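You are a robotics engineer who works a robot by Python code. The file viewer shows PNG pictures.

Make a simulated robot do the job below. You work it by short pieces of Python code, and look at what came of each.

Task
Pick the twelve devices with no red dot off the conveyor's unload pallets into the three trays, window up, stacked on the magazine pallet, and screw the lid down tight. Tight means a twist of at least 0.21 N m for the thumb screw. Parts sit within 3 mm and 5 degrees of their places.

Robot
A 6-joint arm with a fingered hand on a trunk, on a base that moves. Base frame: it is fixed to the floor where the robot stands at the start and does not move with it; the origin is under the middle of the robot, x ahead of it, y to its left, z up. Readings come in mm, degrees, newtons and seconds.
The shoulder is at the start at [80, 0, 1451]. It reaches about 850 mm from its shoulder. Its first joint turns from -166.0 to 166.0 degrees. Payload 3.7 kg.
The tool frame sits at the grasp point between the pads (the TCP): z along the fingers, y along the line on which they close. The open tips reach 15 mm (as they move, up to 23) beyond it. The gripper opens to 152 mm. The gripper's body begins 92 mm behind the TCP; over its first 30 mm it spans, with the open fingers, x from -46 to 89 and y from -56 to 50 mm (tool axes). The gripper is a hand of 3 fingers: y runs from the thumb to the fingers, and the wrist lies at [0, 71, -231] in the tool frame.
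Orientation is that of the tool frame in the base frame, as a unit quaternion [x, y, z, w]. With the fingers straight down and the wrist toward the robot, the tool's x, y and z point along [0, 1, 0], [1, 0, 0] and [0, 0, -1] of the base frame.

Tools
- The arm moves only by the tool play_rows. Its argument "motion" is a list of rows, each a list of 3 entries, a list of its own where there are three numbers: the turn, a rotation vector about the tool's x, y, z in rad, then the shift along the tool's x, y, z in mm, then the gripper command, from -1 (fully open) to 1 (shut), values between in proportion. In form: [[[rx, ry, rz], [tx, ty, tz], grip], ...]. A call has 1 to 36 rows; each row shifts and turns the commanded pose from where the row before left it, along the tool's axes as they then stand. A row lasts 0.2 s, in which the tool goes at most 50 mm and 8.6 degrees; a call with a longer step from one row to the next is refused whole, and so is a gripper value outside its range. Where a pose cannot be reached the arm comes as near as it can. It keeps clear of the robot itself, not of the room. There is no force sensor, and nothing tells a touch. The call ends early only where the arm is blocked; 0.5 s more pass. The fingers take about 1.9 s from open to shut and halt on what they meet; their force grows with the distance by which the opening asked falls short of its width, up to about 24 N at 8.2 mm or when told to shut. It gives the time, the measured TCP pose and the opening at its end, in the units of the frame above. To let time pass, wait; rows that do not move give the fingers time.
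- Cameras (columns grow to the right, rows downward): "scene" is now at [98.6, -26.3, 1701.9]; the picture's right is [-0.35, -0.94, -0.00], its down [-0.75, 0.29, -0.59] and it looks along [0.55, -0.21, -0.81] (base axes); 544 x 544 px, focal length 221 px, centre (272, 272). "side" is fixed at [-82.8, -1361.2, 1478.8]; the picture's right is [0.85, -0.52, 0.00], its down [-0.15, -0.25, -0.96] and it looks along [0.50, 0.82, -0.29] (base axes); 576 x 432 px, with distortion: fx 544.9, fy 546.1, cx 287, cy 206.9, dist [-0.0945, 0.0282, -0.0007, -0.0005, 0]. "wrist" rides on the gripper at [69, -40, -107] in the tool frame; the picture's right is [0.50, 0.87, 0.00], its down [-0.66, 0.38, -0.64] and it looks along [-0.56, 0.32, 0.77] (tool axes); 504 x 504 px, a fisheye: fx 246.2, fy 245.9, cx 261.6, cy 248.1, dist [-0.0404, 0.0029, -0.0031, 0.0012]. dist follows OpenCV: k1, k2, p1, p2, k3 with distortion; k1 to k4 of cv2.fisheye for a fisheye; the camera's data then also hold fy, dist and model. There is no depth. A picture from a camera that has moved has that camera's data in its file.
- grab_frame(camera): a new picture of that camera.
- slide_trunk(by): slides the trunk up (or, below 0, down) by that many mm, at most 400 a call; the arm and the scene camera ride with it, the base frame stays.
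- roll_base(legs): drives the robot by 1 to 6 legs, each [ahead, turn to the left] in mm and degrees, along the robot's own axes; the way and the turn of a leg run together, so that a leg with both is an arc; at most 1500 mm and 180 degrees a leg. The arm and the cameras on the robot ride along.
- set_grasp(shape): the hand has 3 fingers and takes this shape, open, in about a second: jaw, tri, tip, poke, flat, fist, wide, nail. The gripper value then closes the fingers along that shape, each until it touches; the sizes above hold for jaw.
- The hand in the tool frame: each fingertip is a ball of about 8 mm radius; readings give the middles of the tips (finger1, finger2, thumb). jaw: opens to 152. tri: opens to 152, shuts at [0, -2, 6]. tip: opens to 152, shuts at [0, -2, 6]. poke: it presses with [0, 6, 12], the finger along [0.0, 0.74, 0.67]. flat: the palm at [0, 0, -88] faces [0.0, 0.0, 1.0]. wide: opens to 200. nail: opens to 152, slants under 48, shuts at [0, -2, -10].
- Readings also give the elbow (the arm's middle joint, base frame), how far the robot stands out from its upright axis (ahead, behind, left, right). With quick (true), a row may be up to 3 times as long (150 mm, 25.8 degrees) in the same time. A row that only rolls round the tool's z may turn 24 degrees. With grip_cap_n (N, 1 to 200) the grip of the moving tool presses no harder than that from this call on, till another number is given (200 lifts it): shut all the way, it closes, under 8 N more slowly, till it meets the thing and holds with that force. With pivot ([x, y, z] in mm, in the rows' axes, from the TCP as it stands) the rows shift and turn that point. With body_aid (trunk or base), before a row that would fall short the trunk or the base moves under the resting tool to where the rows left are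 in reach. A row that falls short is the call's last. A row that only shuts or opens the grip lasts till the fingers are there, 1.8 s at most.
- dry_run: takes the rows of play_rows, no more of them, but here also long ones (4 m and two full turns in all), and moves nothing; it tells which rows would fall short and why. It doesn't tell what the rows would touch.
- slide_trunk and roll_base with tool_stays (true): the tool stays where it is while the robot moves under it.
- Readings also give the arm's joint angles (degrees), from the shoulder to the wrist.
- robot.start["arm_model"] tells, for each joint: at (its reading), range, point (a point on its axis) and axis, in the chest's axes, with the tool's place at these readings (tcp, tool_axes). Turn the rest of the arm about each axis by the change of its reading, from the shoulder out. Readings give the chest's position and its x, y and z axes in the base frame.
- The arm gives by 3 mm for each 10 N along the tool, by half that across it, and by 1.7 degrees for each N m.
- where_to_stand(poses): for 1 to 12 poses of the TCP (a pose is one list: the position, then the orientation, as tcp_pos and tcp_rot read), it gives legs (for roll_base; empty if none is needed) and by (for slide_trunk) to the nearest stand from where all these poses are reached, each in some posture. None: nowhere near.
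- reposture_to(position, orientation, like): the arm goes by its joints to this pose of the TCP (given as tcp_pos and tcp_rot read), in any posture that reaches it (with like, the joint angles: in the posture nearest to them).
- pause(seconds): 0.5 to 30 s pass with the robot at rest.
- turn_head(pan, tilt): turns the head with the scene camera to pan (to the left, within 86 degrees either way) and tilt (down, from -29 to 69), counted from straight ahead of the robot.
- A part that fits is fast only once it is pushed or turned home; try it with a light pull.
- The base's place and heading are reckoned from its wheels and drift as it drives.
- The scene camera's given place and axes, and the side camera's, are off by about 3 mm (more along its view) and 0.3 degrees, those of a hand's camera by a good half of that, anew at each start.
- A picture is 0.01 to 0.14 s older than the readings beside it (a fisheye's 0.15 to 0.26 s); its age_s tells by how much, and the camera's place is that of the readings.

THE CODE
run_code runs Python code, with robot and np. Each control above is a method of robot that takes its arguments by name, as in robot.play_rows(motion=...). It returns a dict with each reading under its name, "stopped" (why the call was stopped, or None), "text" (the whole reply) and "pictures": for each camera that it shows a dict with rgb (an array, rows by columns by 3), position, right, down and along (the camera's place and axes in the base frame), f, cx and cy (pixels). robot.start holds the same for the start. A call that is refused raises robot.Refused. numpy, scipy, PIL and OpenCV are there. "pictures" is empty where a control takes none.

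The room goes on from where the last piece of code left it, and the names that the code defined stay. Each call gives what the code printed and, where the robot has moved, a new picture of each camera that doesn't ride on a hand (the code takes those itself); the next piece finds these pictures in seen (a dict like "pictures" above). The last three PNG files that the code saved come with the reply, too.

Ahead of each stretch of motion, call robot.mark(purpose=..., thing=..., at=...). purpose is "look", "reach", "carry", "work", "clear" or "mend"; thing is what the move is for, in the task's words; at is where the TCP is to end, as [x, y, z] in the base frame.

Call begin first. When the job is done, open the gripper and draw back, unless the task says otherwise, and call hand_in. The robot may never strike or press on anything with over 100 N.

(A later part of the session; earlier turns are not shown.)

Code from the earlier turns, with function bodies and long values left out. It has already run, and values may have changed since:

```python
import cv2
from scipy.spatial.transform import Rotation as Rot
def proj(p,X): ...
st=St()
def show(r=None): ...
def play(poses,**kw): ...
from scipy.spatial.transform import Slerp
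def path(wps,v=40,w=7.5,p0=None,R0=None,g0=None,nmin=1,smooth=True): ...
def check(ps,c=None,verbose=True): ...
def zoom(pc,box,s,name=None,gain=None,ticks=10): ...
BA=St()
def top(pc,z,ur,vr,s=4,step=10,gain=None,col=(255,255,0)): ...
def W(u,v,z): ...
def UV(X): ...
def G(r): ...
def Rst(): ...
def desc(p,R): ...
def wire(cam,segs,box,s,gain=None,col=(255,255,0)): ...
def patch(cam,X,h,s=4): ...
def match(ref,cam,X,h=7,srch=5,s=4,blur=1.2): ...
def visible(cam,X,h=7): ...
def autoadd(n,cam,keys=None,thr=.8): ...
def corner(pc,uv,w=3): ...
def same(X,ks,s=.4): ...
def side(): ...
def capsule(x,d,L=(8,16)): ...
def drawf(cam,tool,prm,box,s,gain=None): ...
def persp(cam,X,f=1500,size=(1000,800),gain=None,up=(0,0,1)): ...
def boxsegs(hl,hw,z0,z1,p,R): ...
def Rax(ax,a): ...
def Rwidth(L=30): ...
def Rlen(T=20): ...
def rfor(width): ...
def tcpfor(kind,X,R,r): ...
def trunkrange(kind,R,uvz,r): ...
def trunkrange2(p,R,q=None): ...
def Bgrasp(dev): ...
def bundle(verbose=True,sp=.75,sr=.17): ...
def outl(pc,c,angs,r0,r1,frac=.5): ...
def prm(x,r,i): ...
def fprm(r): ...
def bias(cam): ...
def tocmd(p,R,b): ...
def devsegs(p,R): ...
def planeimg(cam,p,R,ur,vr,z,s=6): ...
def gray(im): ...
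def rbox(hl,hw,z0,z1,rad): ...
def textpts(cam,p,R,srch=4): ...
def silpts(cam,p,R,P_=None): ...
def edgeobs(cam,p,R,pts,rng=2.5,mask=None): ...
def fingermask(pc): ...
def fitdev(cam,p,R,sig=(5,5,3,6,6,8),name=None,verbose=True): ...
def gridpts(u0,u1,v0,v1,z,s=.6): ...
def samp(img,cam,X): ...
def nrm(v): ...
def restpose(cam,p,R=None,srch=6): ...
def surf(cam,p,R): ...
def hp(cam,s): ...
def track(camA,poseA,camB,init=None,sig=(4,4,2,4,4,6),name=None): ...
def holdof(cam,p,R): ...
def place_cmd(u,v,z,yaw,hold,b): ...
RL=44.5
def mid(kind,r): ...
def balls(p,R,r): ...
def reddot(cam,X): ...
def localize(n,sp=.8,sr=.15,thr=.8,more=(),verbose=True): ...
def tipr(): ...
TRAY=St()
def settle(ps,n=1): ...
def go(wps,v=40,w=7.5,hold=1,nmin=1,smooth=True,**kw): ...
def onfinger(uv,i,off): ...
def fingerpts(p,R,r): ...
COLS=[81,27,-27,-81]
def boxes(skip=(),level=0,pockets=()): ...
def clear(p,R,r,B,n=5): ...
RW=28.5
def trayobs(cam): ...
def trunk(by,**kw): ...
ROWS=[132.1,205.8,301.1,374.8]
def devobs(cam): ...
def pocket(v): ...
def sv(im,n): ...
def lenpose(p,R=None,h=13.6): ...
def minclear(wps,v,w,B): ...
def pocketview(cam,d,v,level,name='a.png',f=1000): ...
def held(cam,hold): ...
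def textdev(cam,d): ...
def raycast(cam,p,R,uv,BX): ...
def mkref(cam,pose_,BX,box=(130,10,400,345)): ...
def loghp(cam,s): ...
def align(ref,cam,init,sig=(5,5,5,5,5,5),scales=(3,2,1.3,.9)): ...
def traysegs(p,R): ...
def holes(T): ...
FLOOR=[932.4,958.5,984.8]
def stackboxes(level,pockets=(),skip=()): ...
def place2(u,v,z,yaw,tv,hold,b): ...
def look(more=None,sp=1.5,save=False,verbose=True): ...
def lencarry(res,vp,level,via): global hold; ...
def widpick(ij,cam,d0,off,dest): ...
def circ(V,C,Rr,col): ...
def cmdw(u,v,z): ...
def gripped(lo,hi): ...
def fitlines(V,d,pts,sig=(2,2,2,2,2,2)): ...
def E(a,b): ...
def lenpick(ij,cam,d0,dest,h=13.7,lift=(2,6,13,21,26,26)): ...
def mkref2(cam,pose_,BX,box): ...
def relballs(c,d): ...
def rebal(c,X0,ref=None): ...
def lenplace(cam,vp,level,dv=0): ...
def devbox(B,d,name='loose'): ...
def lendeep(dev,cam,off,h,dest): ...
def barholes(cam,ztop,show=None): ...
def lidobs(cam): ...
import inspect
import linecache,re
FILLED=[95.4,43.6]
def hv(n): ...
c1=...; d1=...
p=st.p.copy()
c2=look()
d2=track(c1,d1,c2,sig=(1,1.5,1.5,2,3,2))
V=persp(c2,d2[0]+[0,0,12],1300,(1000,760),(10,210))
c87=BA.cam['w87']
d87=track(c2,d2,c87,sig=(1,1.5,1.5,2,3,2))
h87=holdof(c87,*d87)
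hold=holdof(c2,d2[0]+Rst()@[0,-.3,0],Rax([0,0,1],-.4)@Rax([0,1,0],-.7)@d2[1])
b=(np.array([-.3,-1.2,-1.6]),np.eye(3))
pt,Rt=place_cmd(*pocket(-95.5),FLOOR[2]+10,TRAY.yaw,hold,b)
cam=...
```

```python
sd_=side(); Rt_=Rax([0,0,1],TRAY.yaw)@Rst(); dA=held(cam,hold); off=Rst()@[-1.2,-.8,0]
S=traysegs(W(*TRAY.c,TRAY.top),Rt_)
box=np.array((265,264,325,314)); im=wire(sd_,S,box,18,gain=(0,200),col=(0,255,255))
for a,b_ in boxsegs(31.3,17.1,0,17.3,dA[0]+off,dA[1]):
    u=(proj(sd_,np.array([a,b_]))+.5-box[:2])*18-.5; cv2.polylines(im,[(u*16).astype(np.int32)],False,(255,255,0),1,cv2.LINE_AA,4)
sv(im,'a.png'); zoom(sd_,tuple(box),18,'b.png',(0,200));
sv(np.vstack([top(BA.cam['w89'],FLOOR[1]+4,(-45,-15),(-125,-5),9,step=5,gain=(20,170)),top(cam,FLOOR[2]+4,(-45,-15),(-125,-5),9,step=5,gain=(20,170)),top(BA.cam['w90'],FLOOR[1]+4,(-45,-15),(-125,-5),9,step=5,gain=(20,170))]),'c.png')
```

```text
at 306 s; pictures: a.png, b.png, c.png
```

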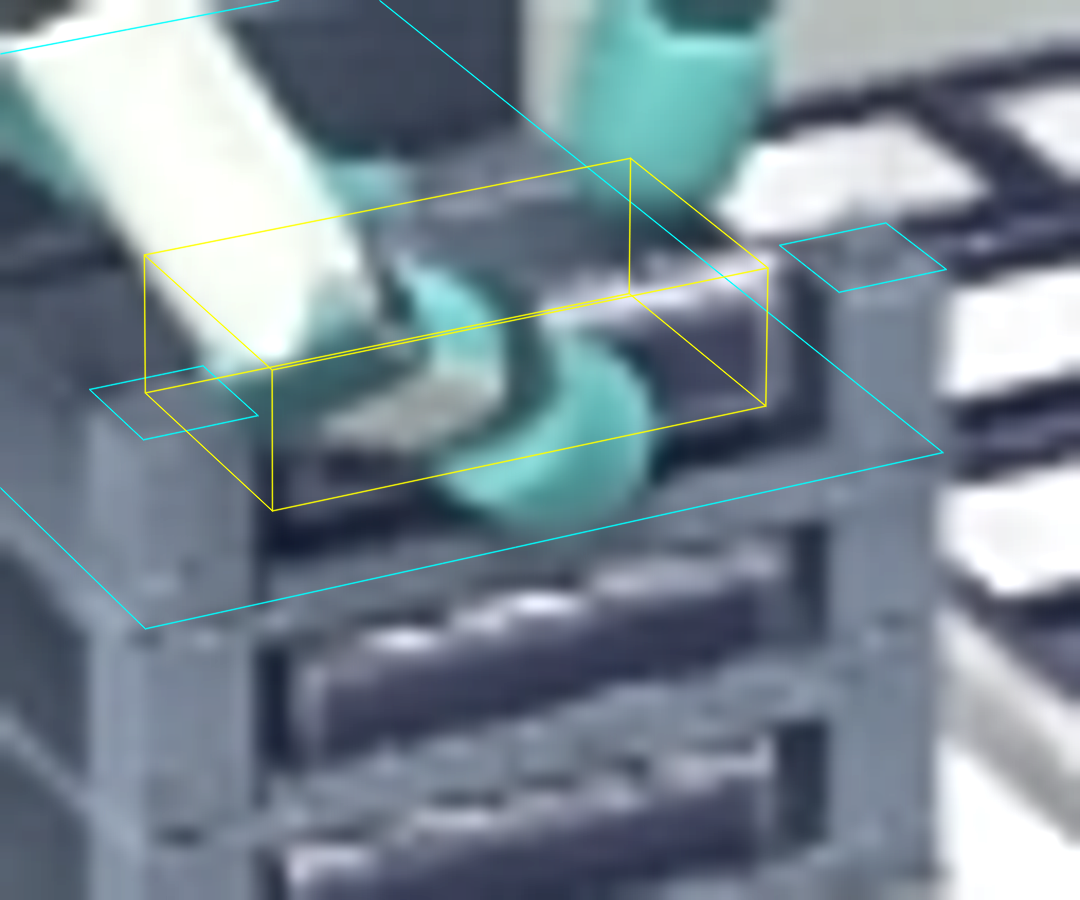

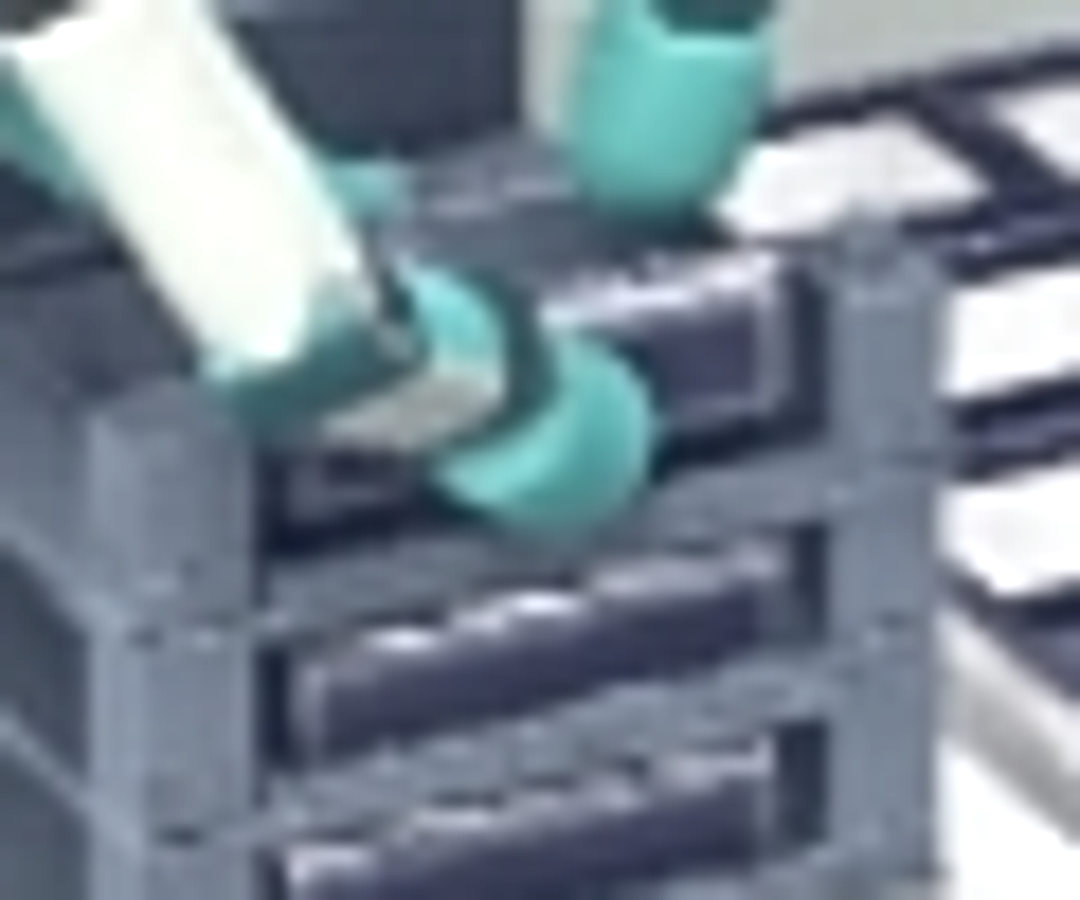

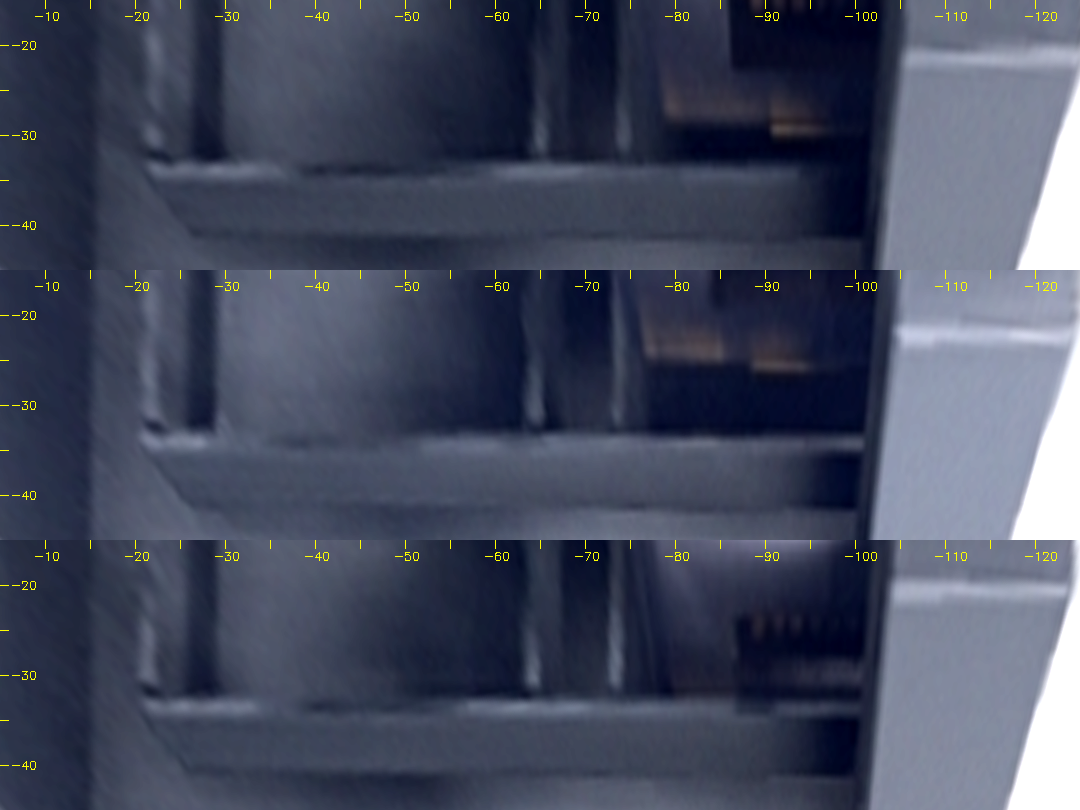

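```python
p=st.p.copy(); e=Rst()@[-.2,-2.1,-3.3]; play([(p+e*[.7,.7,.2],st.R,st.g),(p+e*[1,1,.6],st.R,st.g),(p+e,st.R,st.g),(p+e,st.R,st.g)]); show(); gripped(52,61)
cam=look([trayobs,devobs],1.2); d4=held(cam,hold); print(desc(*d4),textdev(cam,d4),UV(balls(*cam['tool'],RW))[[0,2]].ravel()); pocketview(cam,d4,-95.4,2,f=1100)
sv(np.vstack([top(BA.cam['w89'],FLOOR[1]+4,(-45,-15),(-125,-5),9,step=5,gain=(20,170)),top(cam,FLOOR[2]+4,(-45,-15),(-125,-5),9,step=5,gain=(20,170))]),'c.png'); zoom(side(),tuple(box),18,'b.png',(0,200));
```

```text
t 307.3 tcp [ 451.4 -504.1 1014.5] yaw 58.9 z [ 0.61 -0.07 -0.79] err [ 0.58 -0.15 -1.42] [ 0.04  0.23 -0.24] gap 34.4 stop None
  q [14.6, -13.6, 0.0, 137.4, -30.1, -100.1, -71.6] chest [82.9, -367.6, 1442.0] tips [[24.6, 14.4, 5.8], [-14.4, 8.2, 3.1], [-0.1, -25.5, 7.1]]
   held [28.5  16.57 25.5 ]
w150 loc [-0.14  0.6  -0.76 -0.01 -0.07  0.1 ] [('R2', 0.1), ('TN', 0.0)] tool-cmd [ 0.44  0.46 -2.18] [ 0.03  0.17 -0.14]
uvz [ -0.74 -95.86 990.53] rot(u,v,z) [ 0.02  0.17 -0.54] [[0.28, -1.09, 0.76], [0.12, -0.96, 0.9]] [  -0.93  -70.81  997.66   -2.21 -124.66  997.22]
at 307 s; pictures: scene, side, a.png, c.png, b.png
```

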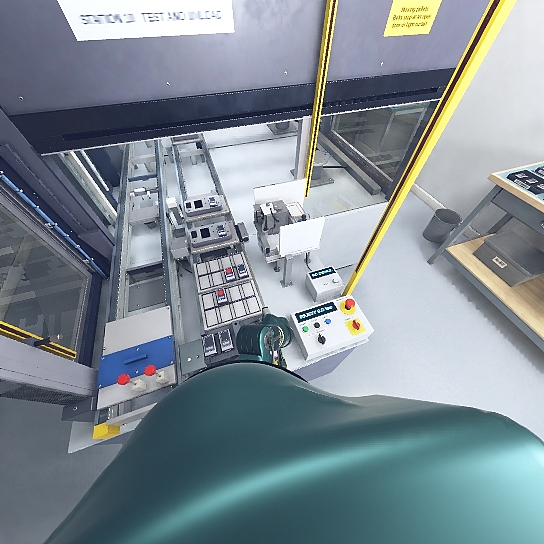

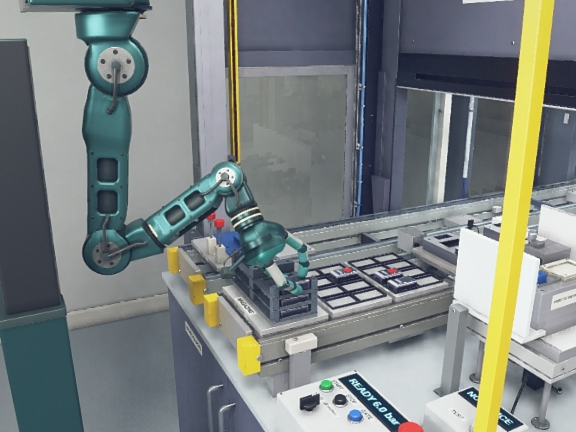

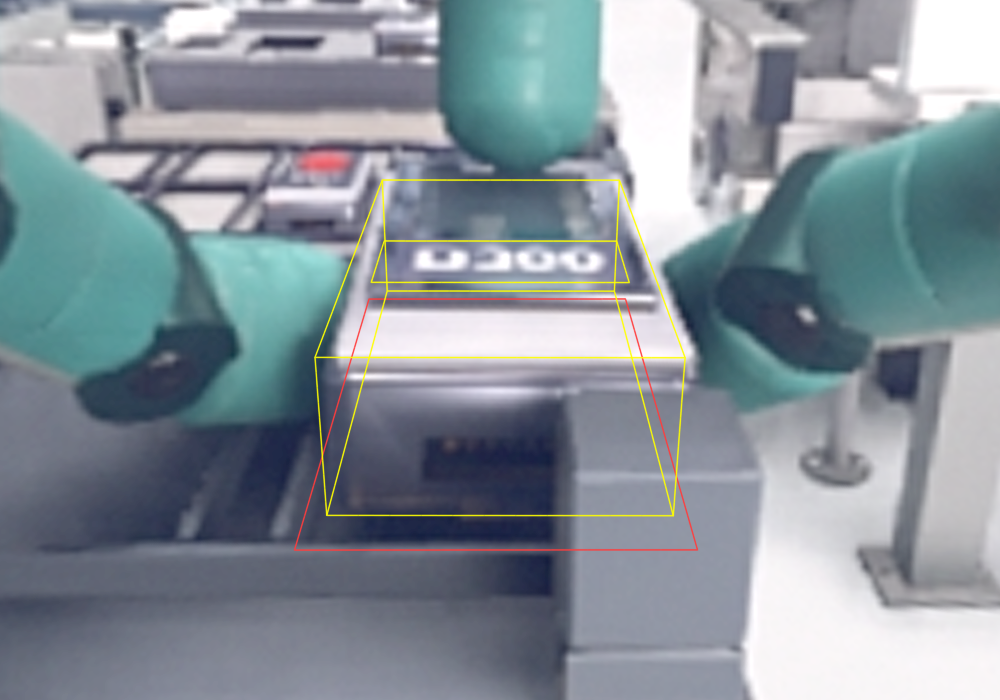

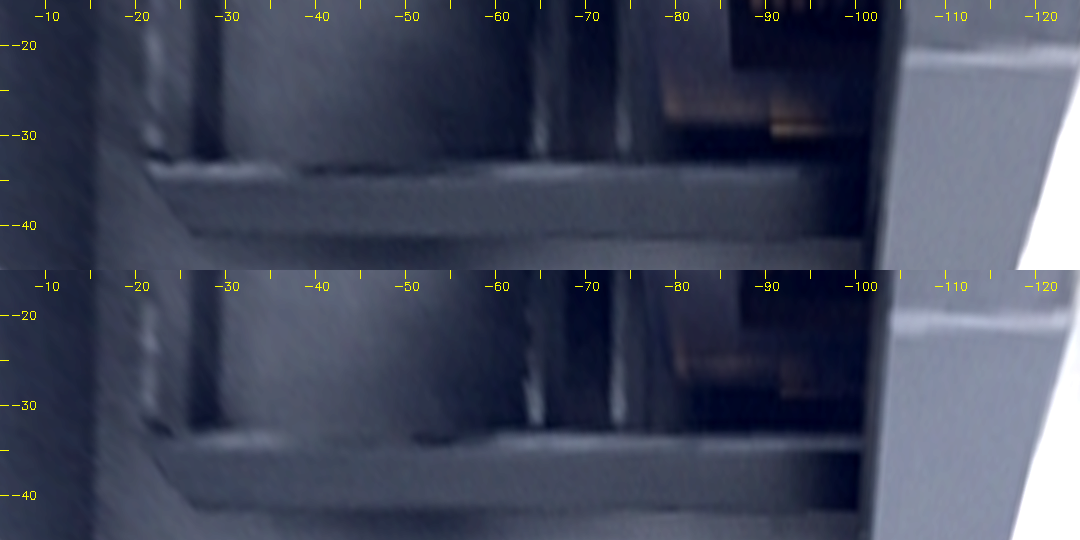

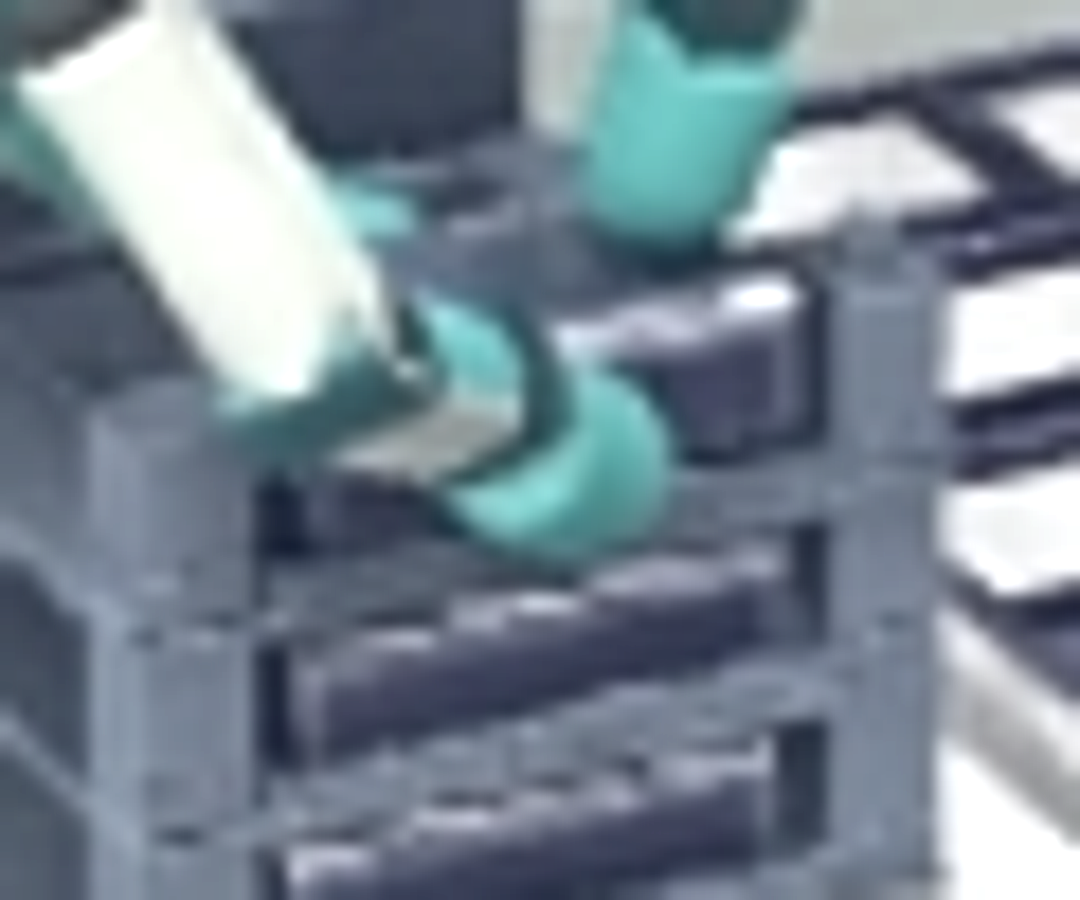

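```python
p=st.p+Rst()@[-1.0,1.4,-.5]; play([(p,st.R,st.g)]*2); cam=look([trayobs,devobs],1.2); d4=held(cam,hold); td=textdev(cam,d4); print(desc(*d4),td)
vv=UV(d4[0])[1]+np.mean([t[1] for t in td]); print(vv)
if abs(vv+95.4)<1.2:
    robot.mark(purpose='clear',thing='device with no red dot',at=(st.p+[0,0,30]).tolist())
    play([(p,st.R,G(32.5))]*3); show(); tipr()
    cam=look([trayobs,devobs],1.2); dr=(W(*pocket(-95.4),FLOOR[2]),Rt_); print(textdev(cam,dr)); pocketview(cam,dr,-95.4,2,f=1100); zoom(side(),tuple(box),18,'b.png',(0,200));
```

```text
w151 loc [ 0.46  0.51 -0.21  0.01 -0.05  0.12] [('R2', 0.2), ('TN', 0.0)] tool-cmd [ 0.71 -0.22 -2.03] [ 0.06  0.19 -0.12]
uvz [ -1.42 -95.11 990.19] rot(u,v,z) [ 0.04  0.19 -0.52] [[1.87, -1.56, 0.61], [-0.02, -1.52, 0.83]]
-96.6477384447219
at 308 s; pictures: scene, side
```

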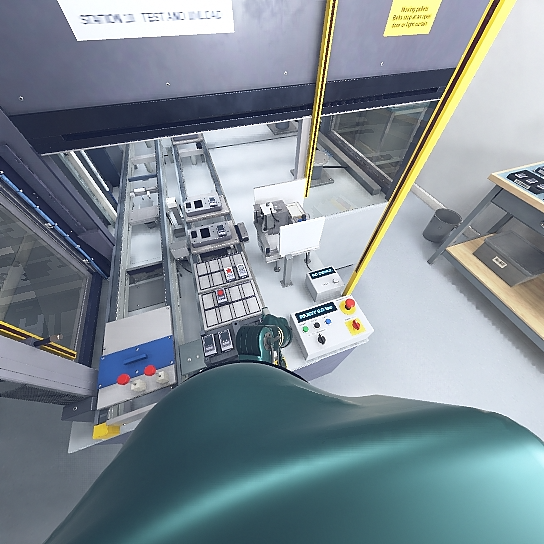

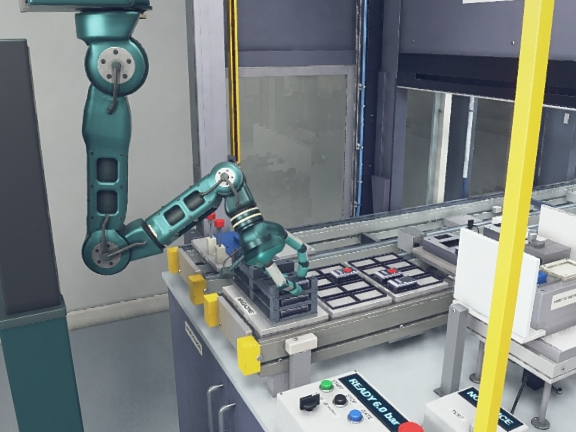

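```python
tipr(); pocketview(cam,d4,-95.4,2,f=1100)
sv(np.vstack([top(BA.cam['w89'],FLOOR[1]+4,(-45,-5),(-125,-5),9,step=5,gain=(20,170)),top(cam,FLOOR[2]+4,(-45,-5),(-125,-5),9,step=5,gain=(20,170))]),'c.png'); zoom(side(),tuple(box),18,'b.png',(0,200));
```

```text
t 308.2 gap 34.4 r [26.77 16.57 25.5 ] z [4.2 3.1 7.1]
at 308 s; pictures: a.png, c.png, b.png
```

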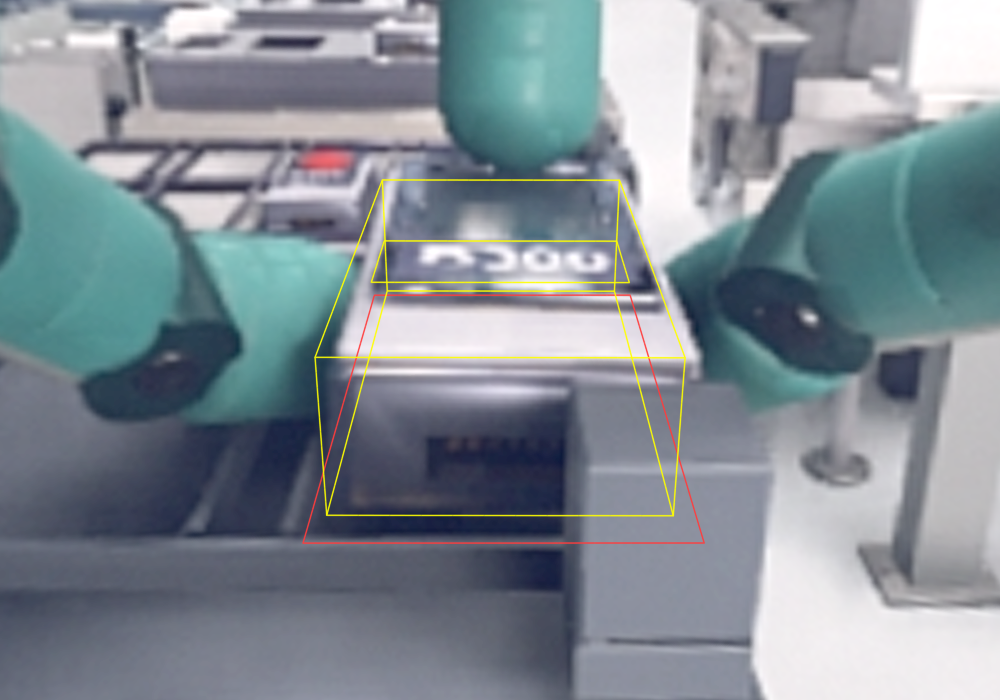

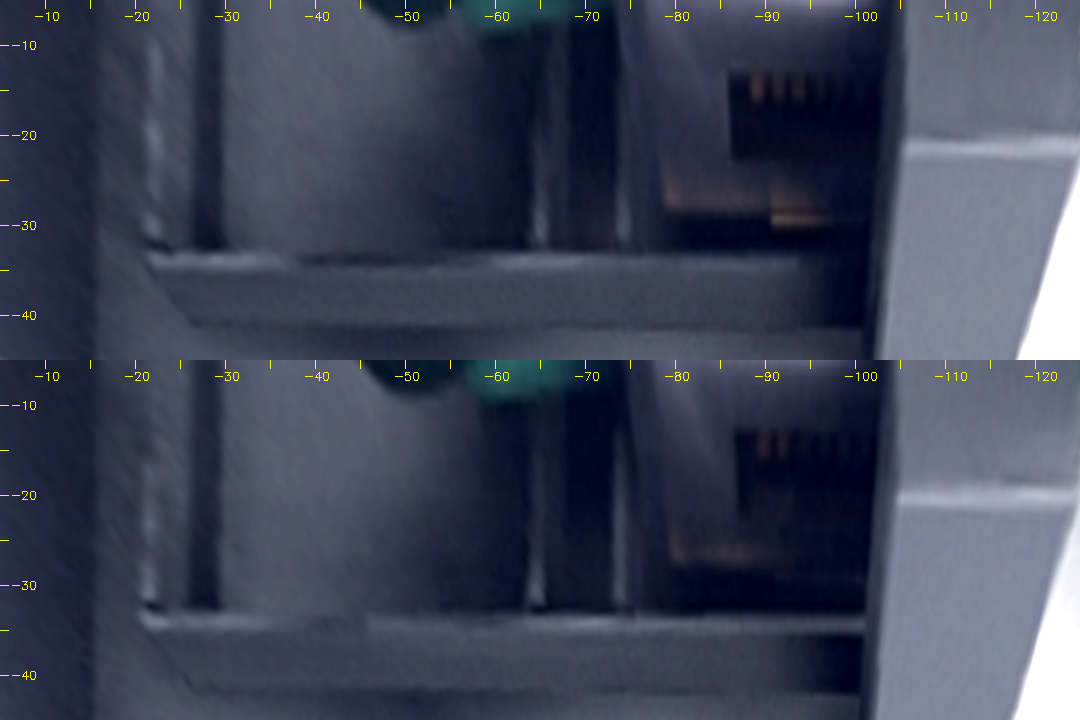

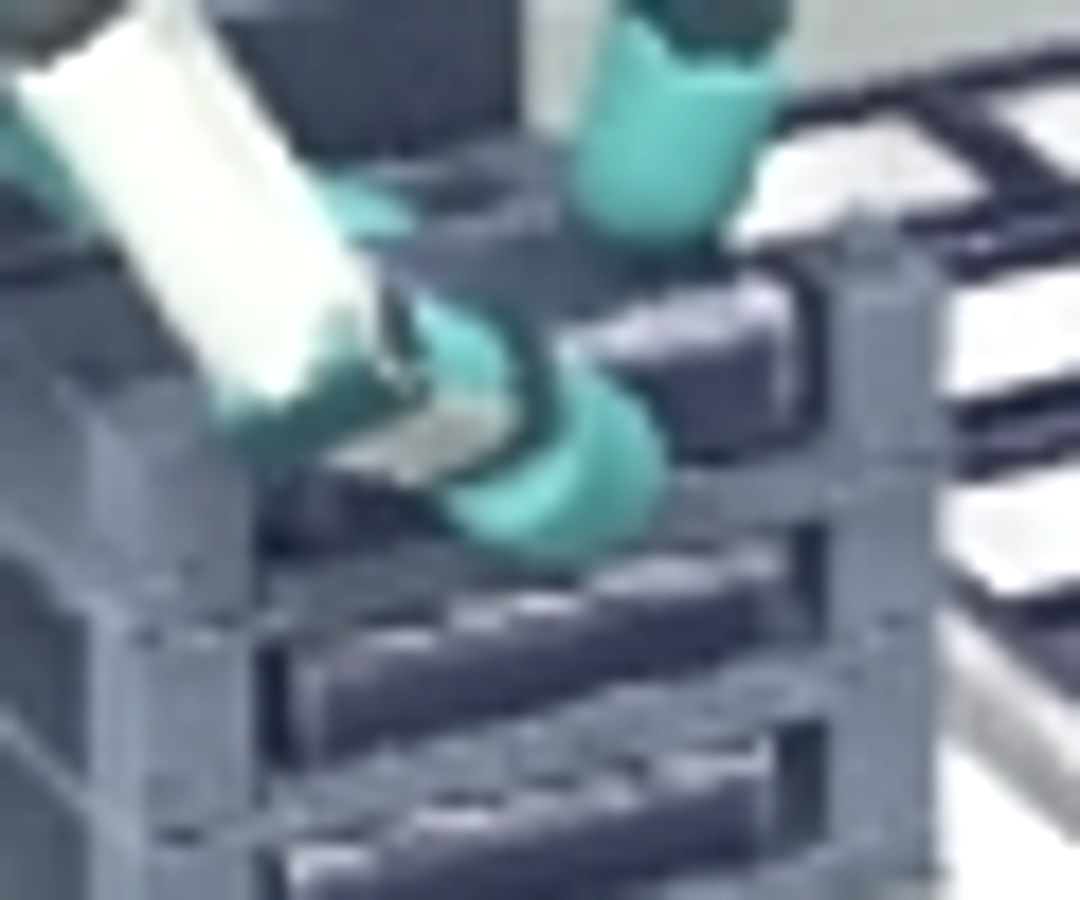

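```python
p=st.p+Rst()@[-.4,1.0,.9]; play([(p,st.R,st.g)]*2); tipr(); cam=look([trayobs,devobs],1.2); d4=held(cam,hold); td=textdev(cam,d4); print(desc(*d4),td)
vv=UV(d4[0])[1]+np.mean([t[1] for t in td]); print(vv)
if abs(vv+95.4)<1.2:
    robot.mark(purpose='clear',thing='device with no red dot',at=(st.p+[0,0,30]).tolist())
    play([(p,st.R,G(32.5))]*3); show(); tipr()
    cam=look([trayobs,devobs],1.2); dr=(W(*pocket(-95.4),FLOOR[2]),Rt_); print(textdev(cam,dr)); pocketview(cam,dr,-95.4,2,f=1100); zoom(side(),tuple(box),18,'b.png',(0,200));
```

```text
t 309.1 gap 34.0 r [28.17 16.57 26.9 ] z [5.5 3.1 7.8]
w152 loc [ 0.33  0.65 -1.44 -0.   -0.02  0.18] [('R2', 0.2), ('TN', 0.1)] tool-cmd [ 0.29  0.09 -2.56] [ 0.04  0.21 -0.05]
uvz [ -2.28 -93.85 990.56] rot(u,v,z) [ 0.02  0.21 -0.45] [[0.34, -1.71, 0.73], [-0.16, -1.56, 0.88]]
-95.48345846052958
t 310.7 tcp [ 449.7 -502.5 1015.7] yaw 59.0 z [ 0.62 -0.06 -0.79] err [ 0.06 -1.06 -0.62] [ 0.11  0.1  -0.21] gap 51.0 stop None
  q [14.1, -13.9, 0.0, 137.7, -30.4, -100.4, -71.2] chest [82.6, -367.3, 1441.5] tips [[30.2, 17.3, 5.4], [-28.0, 15.7, 5.3], [0.4, -33.2, 6.1]]
   t 310.7 gap 51.0 r [34.8 32.1 33.2] z [5.4 5.3 6.1]
w153 loc [ 0.17  0.28 -1.29 -0.01 -0.01  0.1 ] [('R2', 0.1), ('TN', 0.0)] tool-cmd [ 0.23 -0.78 -1.91] [ 0.1   0.08 -0.1 ]
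[[1.32, -0.49, 0.8], [1.22, -0.55, 0.93]]
at 311 s; pictures: scene, side, a.png, b.png
```

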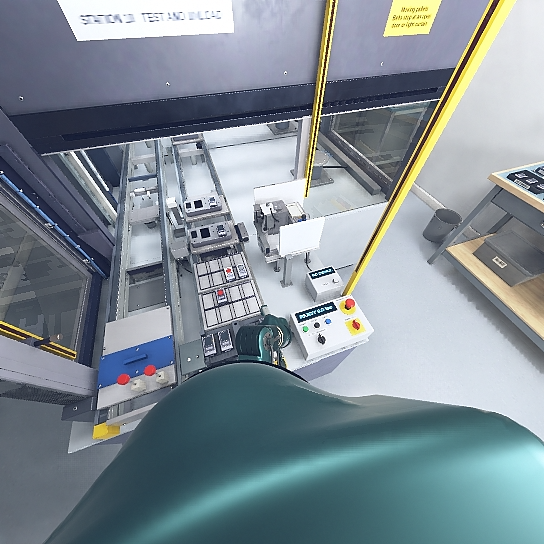

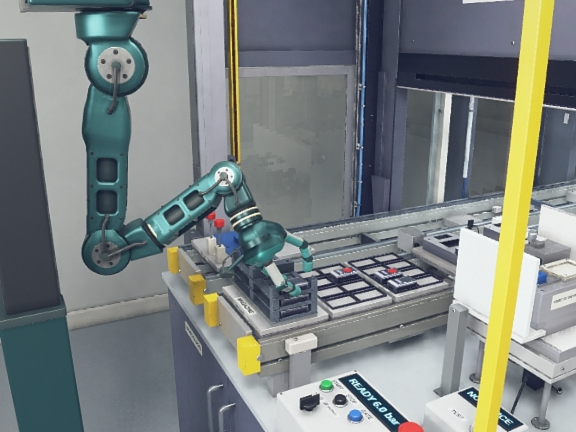

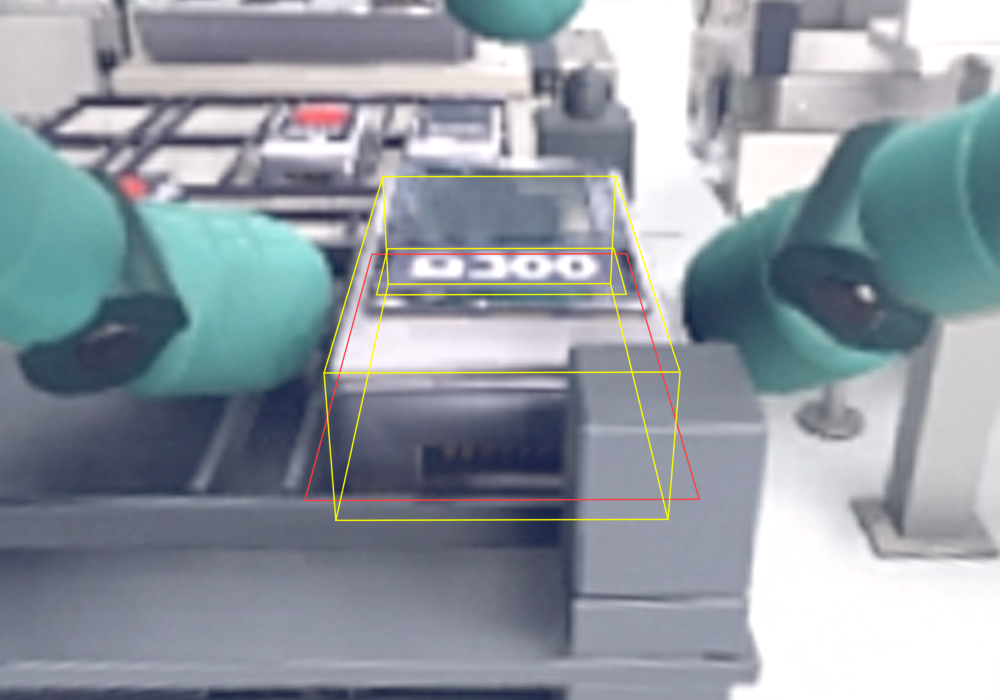

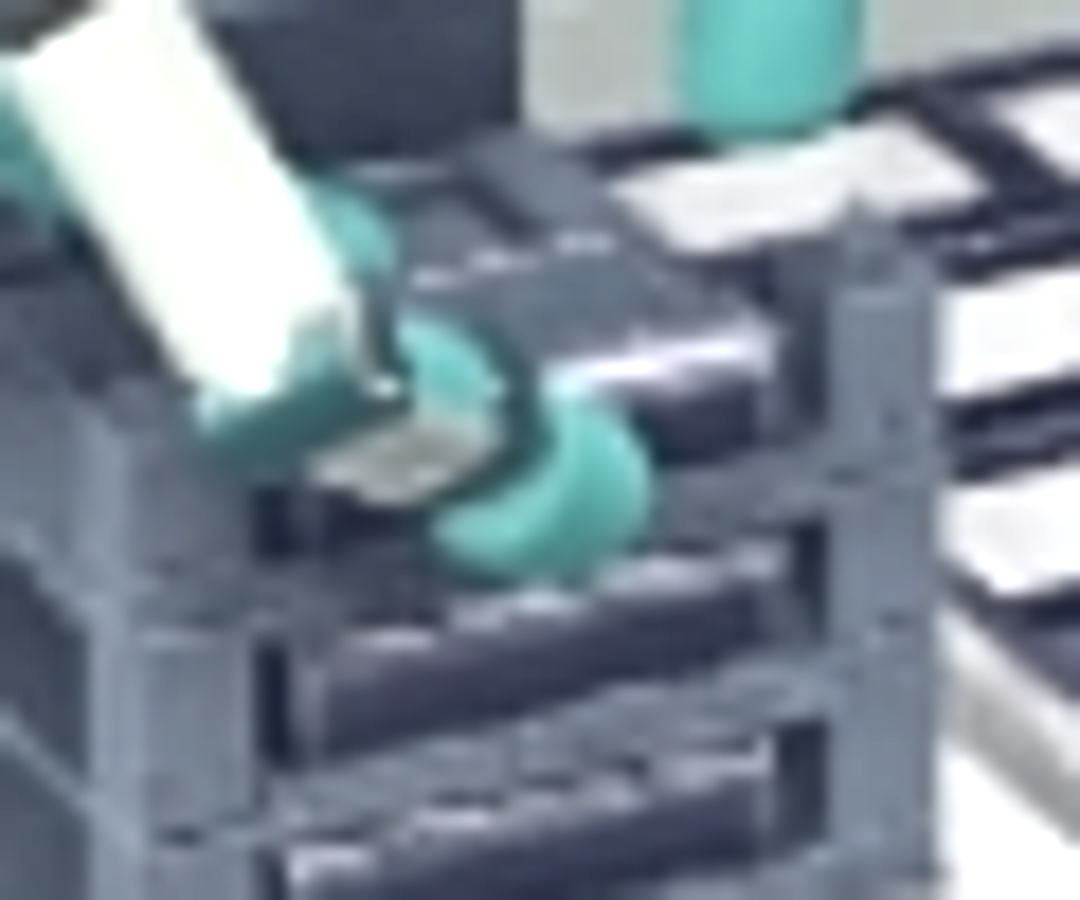

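```python
FILLED=[95.4,43.6,-95.4]; print(st.r['chest position'])
for T_ in (25,28):
  for pit in (0,-1.5,-4):
    Rl=Rax([0,1,0],pit)@Rlen(T_); pg=tcpfor('l',W(ROWS[2],COLS[3],918.7+13.5),Rl,RL); pp=tcpfor('l',W(*pocket(-43.6),FLOOR[2]+13),Rlen(T_),RL)
    print(T_,pit,trunkrange2(pg+[0,0,5],Rl)[1],trunkrange2(pg+[0,0,30],Rl)[1],trunkrange2(pp+[0,0,22],Rlen(T_))[0],clear(pp,Rlen(T_),[44,33,44],stackboxes(2,FILLED),3))
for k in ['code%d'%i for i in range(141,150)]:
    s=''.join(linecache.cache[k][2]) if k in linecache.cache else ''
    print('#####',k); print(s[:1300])
```

```text
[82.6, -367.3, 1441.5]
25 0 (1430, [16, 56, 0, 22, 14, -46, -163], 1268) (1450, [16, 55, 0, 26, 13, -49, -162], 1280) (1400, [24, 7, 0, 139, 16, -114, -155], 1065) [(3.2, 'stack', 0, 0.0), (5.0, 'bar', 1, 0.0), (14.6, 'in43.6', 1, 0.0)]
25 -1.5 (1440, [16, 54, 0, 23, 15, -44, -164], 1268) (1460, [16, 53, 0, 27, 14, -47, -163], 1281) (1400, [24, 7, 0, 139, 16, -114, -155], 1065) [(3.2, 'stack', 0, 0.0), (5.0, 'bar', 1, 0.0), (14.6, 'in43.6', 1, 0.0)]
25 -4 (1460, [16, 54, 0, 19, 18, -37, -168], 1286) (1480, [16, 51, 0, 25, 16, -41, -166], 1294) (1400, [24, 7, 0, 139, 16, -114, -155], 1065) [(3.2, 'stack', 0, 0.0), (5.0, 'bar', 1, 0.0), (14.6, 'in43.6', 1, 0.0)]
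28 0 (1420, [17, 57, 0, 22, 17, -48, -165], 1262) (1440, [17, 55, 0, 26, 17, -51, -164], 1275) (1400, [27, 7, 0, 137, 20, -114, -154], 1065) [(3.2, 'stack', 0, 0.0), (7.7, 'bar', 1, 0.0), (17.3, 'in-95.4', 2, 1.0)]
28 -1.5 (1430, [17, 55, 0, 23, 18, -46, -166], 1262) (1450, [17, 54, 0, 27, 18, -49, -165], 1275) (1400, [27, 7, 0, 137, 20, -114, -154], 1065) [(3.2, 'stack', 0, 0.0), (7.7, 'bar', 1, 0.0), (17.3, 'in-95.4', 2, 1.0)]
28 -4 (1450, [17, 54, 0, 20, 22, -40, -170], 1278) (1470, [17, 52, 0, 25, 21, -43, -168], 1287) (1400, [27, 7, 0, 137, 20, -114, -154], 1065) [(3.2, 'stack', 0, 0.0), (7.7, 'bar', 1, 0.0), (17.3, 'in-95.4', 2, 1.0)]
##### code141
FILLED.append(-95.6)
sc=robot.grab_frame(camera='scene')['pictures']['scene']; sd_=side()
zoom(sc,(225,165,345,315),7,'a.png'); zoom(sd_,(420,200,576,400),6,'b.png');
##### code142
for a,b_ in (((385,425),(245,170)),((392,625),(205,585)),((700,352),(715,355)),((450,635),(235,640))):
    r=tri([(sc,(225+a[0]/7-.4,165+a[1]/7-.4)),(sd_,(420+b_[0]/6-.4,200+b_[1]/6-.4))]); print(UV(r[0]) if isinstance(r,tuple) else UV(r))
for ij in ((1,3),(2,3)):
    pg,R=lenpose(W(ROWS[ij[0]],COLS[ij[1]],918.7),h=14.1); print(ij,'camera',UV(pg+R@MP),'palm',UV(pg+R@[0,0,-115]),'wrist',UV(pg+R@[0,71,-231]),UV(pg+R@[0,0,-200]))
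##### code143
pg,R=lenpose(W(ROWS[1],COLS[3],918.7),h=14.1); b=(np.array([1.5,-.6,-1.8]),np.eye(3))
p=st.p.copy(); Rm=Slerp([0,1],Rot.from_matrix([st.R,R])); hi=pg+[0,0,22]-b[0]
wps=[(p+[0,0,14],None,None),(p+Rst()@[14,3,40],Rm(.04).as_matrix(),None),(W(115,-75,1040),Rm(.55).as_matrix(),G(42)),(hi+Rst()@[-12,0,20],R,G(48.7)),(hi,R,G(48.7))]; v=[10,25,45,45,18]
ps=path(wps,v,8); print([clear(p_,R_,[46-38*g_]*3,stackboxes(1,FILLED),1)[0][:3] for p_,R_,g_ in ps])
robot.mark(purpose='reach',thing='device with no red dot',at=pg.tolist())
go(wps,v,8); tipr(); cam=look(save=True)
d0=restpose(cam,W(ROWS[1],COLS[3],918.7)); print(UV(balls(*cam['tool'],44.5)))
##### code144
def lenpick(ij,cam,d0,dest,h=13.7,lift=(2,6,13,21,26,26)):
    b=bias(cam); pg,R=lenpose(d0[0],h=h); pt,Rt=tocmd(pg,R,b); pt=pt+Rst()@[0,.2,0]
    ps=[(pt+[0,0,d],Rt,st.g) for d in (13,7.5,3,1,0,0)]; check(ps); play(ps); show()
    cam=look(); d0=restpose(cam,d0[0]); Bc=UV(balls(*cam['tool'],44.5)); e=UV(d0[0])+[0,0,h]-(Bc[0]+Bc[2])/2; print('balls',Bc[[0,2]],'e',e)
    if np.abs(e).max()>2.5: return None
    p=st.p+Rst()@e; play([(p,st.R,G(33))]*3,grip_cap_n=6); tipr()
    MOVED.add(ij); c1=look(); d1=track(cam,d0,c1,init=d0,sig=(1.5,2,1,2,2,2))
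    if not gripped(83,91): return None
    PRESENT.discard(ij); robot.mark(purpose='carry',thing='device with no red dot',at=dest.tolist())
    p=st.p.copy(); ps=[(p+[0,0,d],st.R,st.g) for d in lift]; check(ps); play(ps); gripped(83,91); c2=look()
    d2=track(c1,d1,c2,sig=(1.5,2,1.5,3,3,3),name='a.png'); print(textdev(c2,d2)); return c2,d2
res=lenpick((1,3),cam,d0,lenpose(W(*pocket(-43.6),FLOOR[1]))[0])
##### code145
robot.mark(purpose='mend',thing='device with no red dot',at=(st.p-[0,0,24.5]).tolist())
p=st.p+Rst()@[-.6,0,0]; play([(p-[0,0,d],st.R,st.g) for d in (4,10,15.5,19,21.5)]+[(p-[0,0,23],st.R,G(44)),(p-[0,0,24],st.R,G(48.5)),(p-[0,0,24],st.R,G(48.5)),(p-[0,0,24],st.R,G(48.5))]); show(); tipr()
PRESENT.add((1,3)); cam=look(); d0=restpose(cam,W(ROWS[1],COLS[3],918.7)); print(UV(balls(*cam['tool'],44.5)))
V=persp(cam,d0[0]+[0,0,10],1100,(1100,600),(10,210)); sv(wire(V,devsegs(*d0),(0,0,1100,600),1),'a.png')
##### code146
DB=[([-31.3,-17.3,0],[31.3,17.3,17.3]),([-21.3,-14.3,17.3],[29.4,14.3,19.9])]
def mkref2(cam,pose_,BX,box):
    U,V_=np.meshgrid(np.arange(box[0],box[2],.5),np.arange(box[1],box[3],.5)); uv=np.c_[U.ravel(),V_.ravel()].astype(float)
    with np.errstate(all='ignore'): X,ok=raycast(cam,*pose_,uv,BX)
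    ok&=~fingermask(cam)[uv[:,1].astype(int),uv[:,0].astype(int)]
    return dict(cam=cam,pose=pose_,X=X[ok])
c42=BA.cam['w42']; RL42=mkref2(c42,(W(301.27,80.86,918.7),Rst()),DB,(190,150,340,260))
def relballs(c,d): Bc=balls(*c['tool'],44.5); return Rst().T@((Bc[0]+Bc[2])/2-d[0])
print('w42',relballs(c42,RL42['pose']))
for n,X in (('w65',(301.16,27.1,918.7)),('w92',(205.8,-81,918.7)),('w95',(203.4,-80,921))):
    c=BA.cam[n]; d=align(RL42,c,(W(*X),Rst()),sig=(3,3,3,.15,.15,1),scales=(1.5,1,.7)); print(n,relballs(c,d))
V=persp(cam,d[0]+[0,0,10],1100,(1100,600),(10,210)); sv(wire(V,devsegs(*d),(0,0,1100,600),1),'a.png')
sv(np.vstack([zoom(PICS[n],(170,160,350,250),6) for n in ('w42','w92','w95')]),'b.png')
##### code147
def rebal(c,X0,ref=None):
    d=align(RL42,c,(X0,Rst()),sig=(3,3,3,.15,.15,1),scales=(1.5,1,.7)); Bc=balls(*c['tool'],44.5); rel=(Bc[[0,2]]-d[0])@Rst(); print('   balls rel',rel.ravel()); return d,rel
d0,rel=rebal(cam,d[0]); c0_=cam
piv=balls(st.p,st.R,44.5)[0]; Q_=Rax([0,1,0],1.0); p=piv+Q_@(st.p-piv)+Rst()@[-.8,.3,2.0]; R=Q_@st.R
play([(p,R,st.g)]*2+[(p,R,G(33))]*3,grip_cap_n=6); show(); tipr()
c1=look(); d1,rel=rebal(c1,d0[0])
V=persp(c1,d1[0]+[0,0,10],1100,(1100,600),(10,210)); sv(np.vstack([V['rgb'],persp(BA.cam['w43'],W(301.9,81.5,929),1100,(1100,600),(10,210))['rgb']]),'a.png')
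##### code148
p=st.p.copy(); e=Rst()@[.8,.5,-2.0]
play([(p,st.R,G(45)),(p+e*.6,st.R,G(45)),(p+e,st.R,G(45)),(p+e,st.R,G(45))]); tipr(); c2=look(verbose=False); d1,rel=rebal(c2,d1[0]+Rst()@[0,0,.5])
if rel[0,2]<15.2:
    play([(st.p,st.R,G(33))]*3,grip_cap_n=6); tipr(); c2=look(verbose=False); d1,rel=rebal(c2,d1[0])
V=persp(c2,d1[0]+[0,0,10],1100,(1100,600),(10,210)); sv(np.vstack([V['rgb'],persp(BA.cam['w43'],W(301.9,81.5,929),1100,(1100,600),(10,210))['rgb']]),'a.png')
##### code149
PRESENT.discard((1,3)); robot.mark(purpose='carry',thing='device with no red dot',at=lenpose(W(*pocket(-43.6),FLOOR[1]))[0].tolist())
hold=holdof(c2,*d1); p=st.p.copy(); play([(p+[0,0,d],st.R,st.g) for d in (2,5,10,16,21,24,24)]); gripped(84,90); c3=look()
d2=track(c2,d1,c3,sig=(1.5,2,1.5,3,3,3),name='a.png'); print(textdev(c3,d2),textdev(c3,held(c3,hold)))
at 311 s; pictures: none, as the robot has not moved
```

```python
pg,R=lenpose(W(ROWS[2],COLS[3],918.7),h=13.7); b=(np.array([1.3,-.8,-4.0]),np.eye(3)); dz=27
p=st.p.copy(); Rm=Slerp([0,1],Rot.from_matrix([st.R,R])); hi=pg+[0,0,22+dz]-b[0]
wps=[(p+[0,0,14],None,None),(p+Rst()@[14,2,38],Rm(.04).as_matrix(),None),(W(150,-78,1050),Rm(.6).as_matrix(),G(42)),(hi,R,G(48.7))]; v=[10,25,45,40]
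ps=path(wps,v,8); cl=[clear(p_,R_,[46-38*g_]*3,stackboxes(2,FILLED),1)[0][:3] for p_,R_,g_ in ps]; print(cl); e,Q,EL=check(ps)
robot.mark(purpose='reach',thing='device with no red dot',at=pg.tolist())
if min(c_[0] for c_ in cl)>1 and e<.5:
    go(wps,v,8,hold=0); trunk(-dz); tipr(); cam=look(save=True)
    d0=restpose(cam,W(ROWS[2],COLS[3],918.7)); print(UV(balls(*cam['tool'],44.5)).ravel())
```

```text
[(2.7, 'in-95.4', 0), (4.0, 'in-95.4', 0), (21.6, 'in-95.4', 2), (21.0, 'pin1', 2), (15.8, 'pin1', 2), (23.6, 'pin1', 2), (31.2, 'in-95.4', 0), (38.5, 'in-95.4', 0), (43.8, 'pin1', 0), (55.1, 'pin1', 0), (73.7, 'post1-1', 0), (70.8, 'd23', 2), (53.6, 'win23', 2), (41.9, 'win23', 2), (37.9, 'win23', 2)]
rows 15 maxerr 0.0 qmin [  14.  -14.    0.   41.  -31. -108. -159.] qmax [ 20.  51.   0. 142.  11. -60. -72.] lowest elbow [ 163. -372. 1098.]
rows 15 maxerr 0.0 qmin [  14.  -14.    0.   41.  -31. -108. -159.] qmax [ 20.  51.   0. 142.  11. -60. -72.] lowest elbow [ 163. -372. 1098.]
t 314.3 tcp [ 747.7 -495.4 1000.8] yaw 147.3 z [ 0.04  0.42 -0.91] err [ 0.12 -0.67 -2.7 ] [0.19 0.02 0.06] gap 80.8 stop None
  q [15.9, 51.2, 0.0, 39.6, 11.6, -58.7, -159.8] chest [82.7, -367.1, 1441.4] tips [[42.8, 24.8, 5.8], [-42.4, 24.2, 6.9], [-0.2, -49.1, 5.3]]
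trunk -27.0 [-776.0, 64.0]
t 315.3 tcp [ 748.2 -495.7  974.9] yaw 147.2 z [ 0.04  0.42 -0.91] err [ 0.62 -0.97 -1.6 ] [ 0.14 -0.09 -0.13] gap 80.8 stop None
  q [15.9, 51.1, 0.0, 39.6, 11.6, -58.5, -159.7] chest [82.2, -366.5, 1416.0] tips [[42.8, 24.8, 5.8], [-42.4, 24.2, 6.9], [-0.2, -49.1, 5.3]]
   t 315.3 gap 80.8 r [49.47 48.82 49.1 ] z [5.8 6.9 5.3]
w154 loc [ 2.15 -0.3  -2.8  -0.02  0.05  0.08] [('R1', 0.1), ('R2', 0.3), ('23', 0.1), ('23', 0.1)] tool-cmd [ 2.77 -1.27 -4.39] [ 0.12 -0.05 -0.04]
rest uvz [301.1  -81.19 918.7 ] rot(u,v,z) [ 0.    0.   -0.29] ncc 0.94 seen 1.00
[261.81 -81.27 953.94 302.63 -17.33 983.97 343.39 -81.33 954.  ]
at 315 s; pictures: scene, side, w154.png
```

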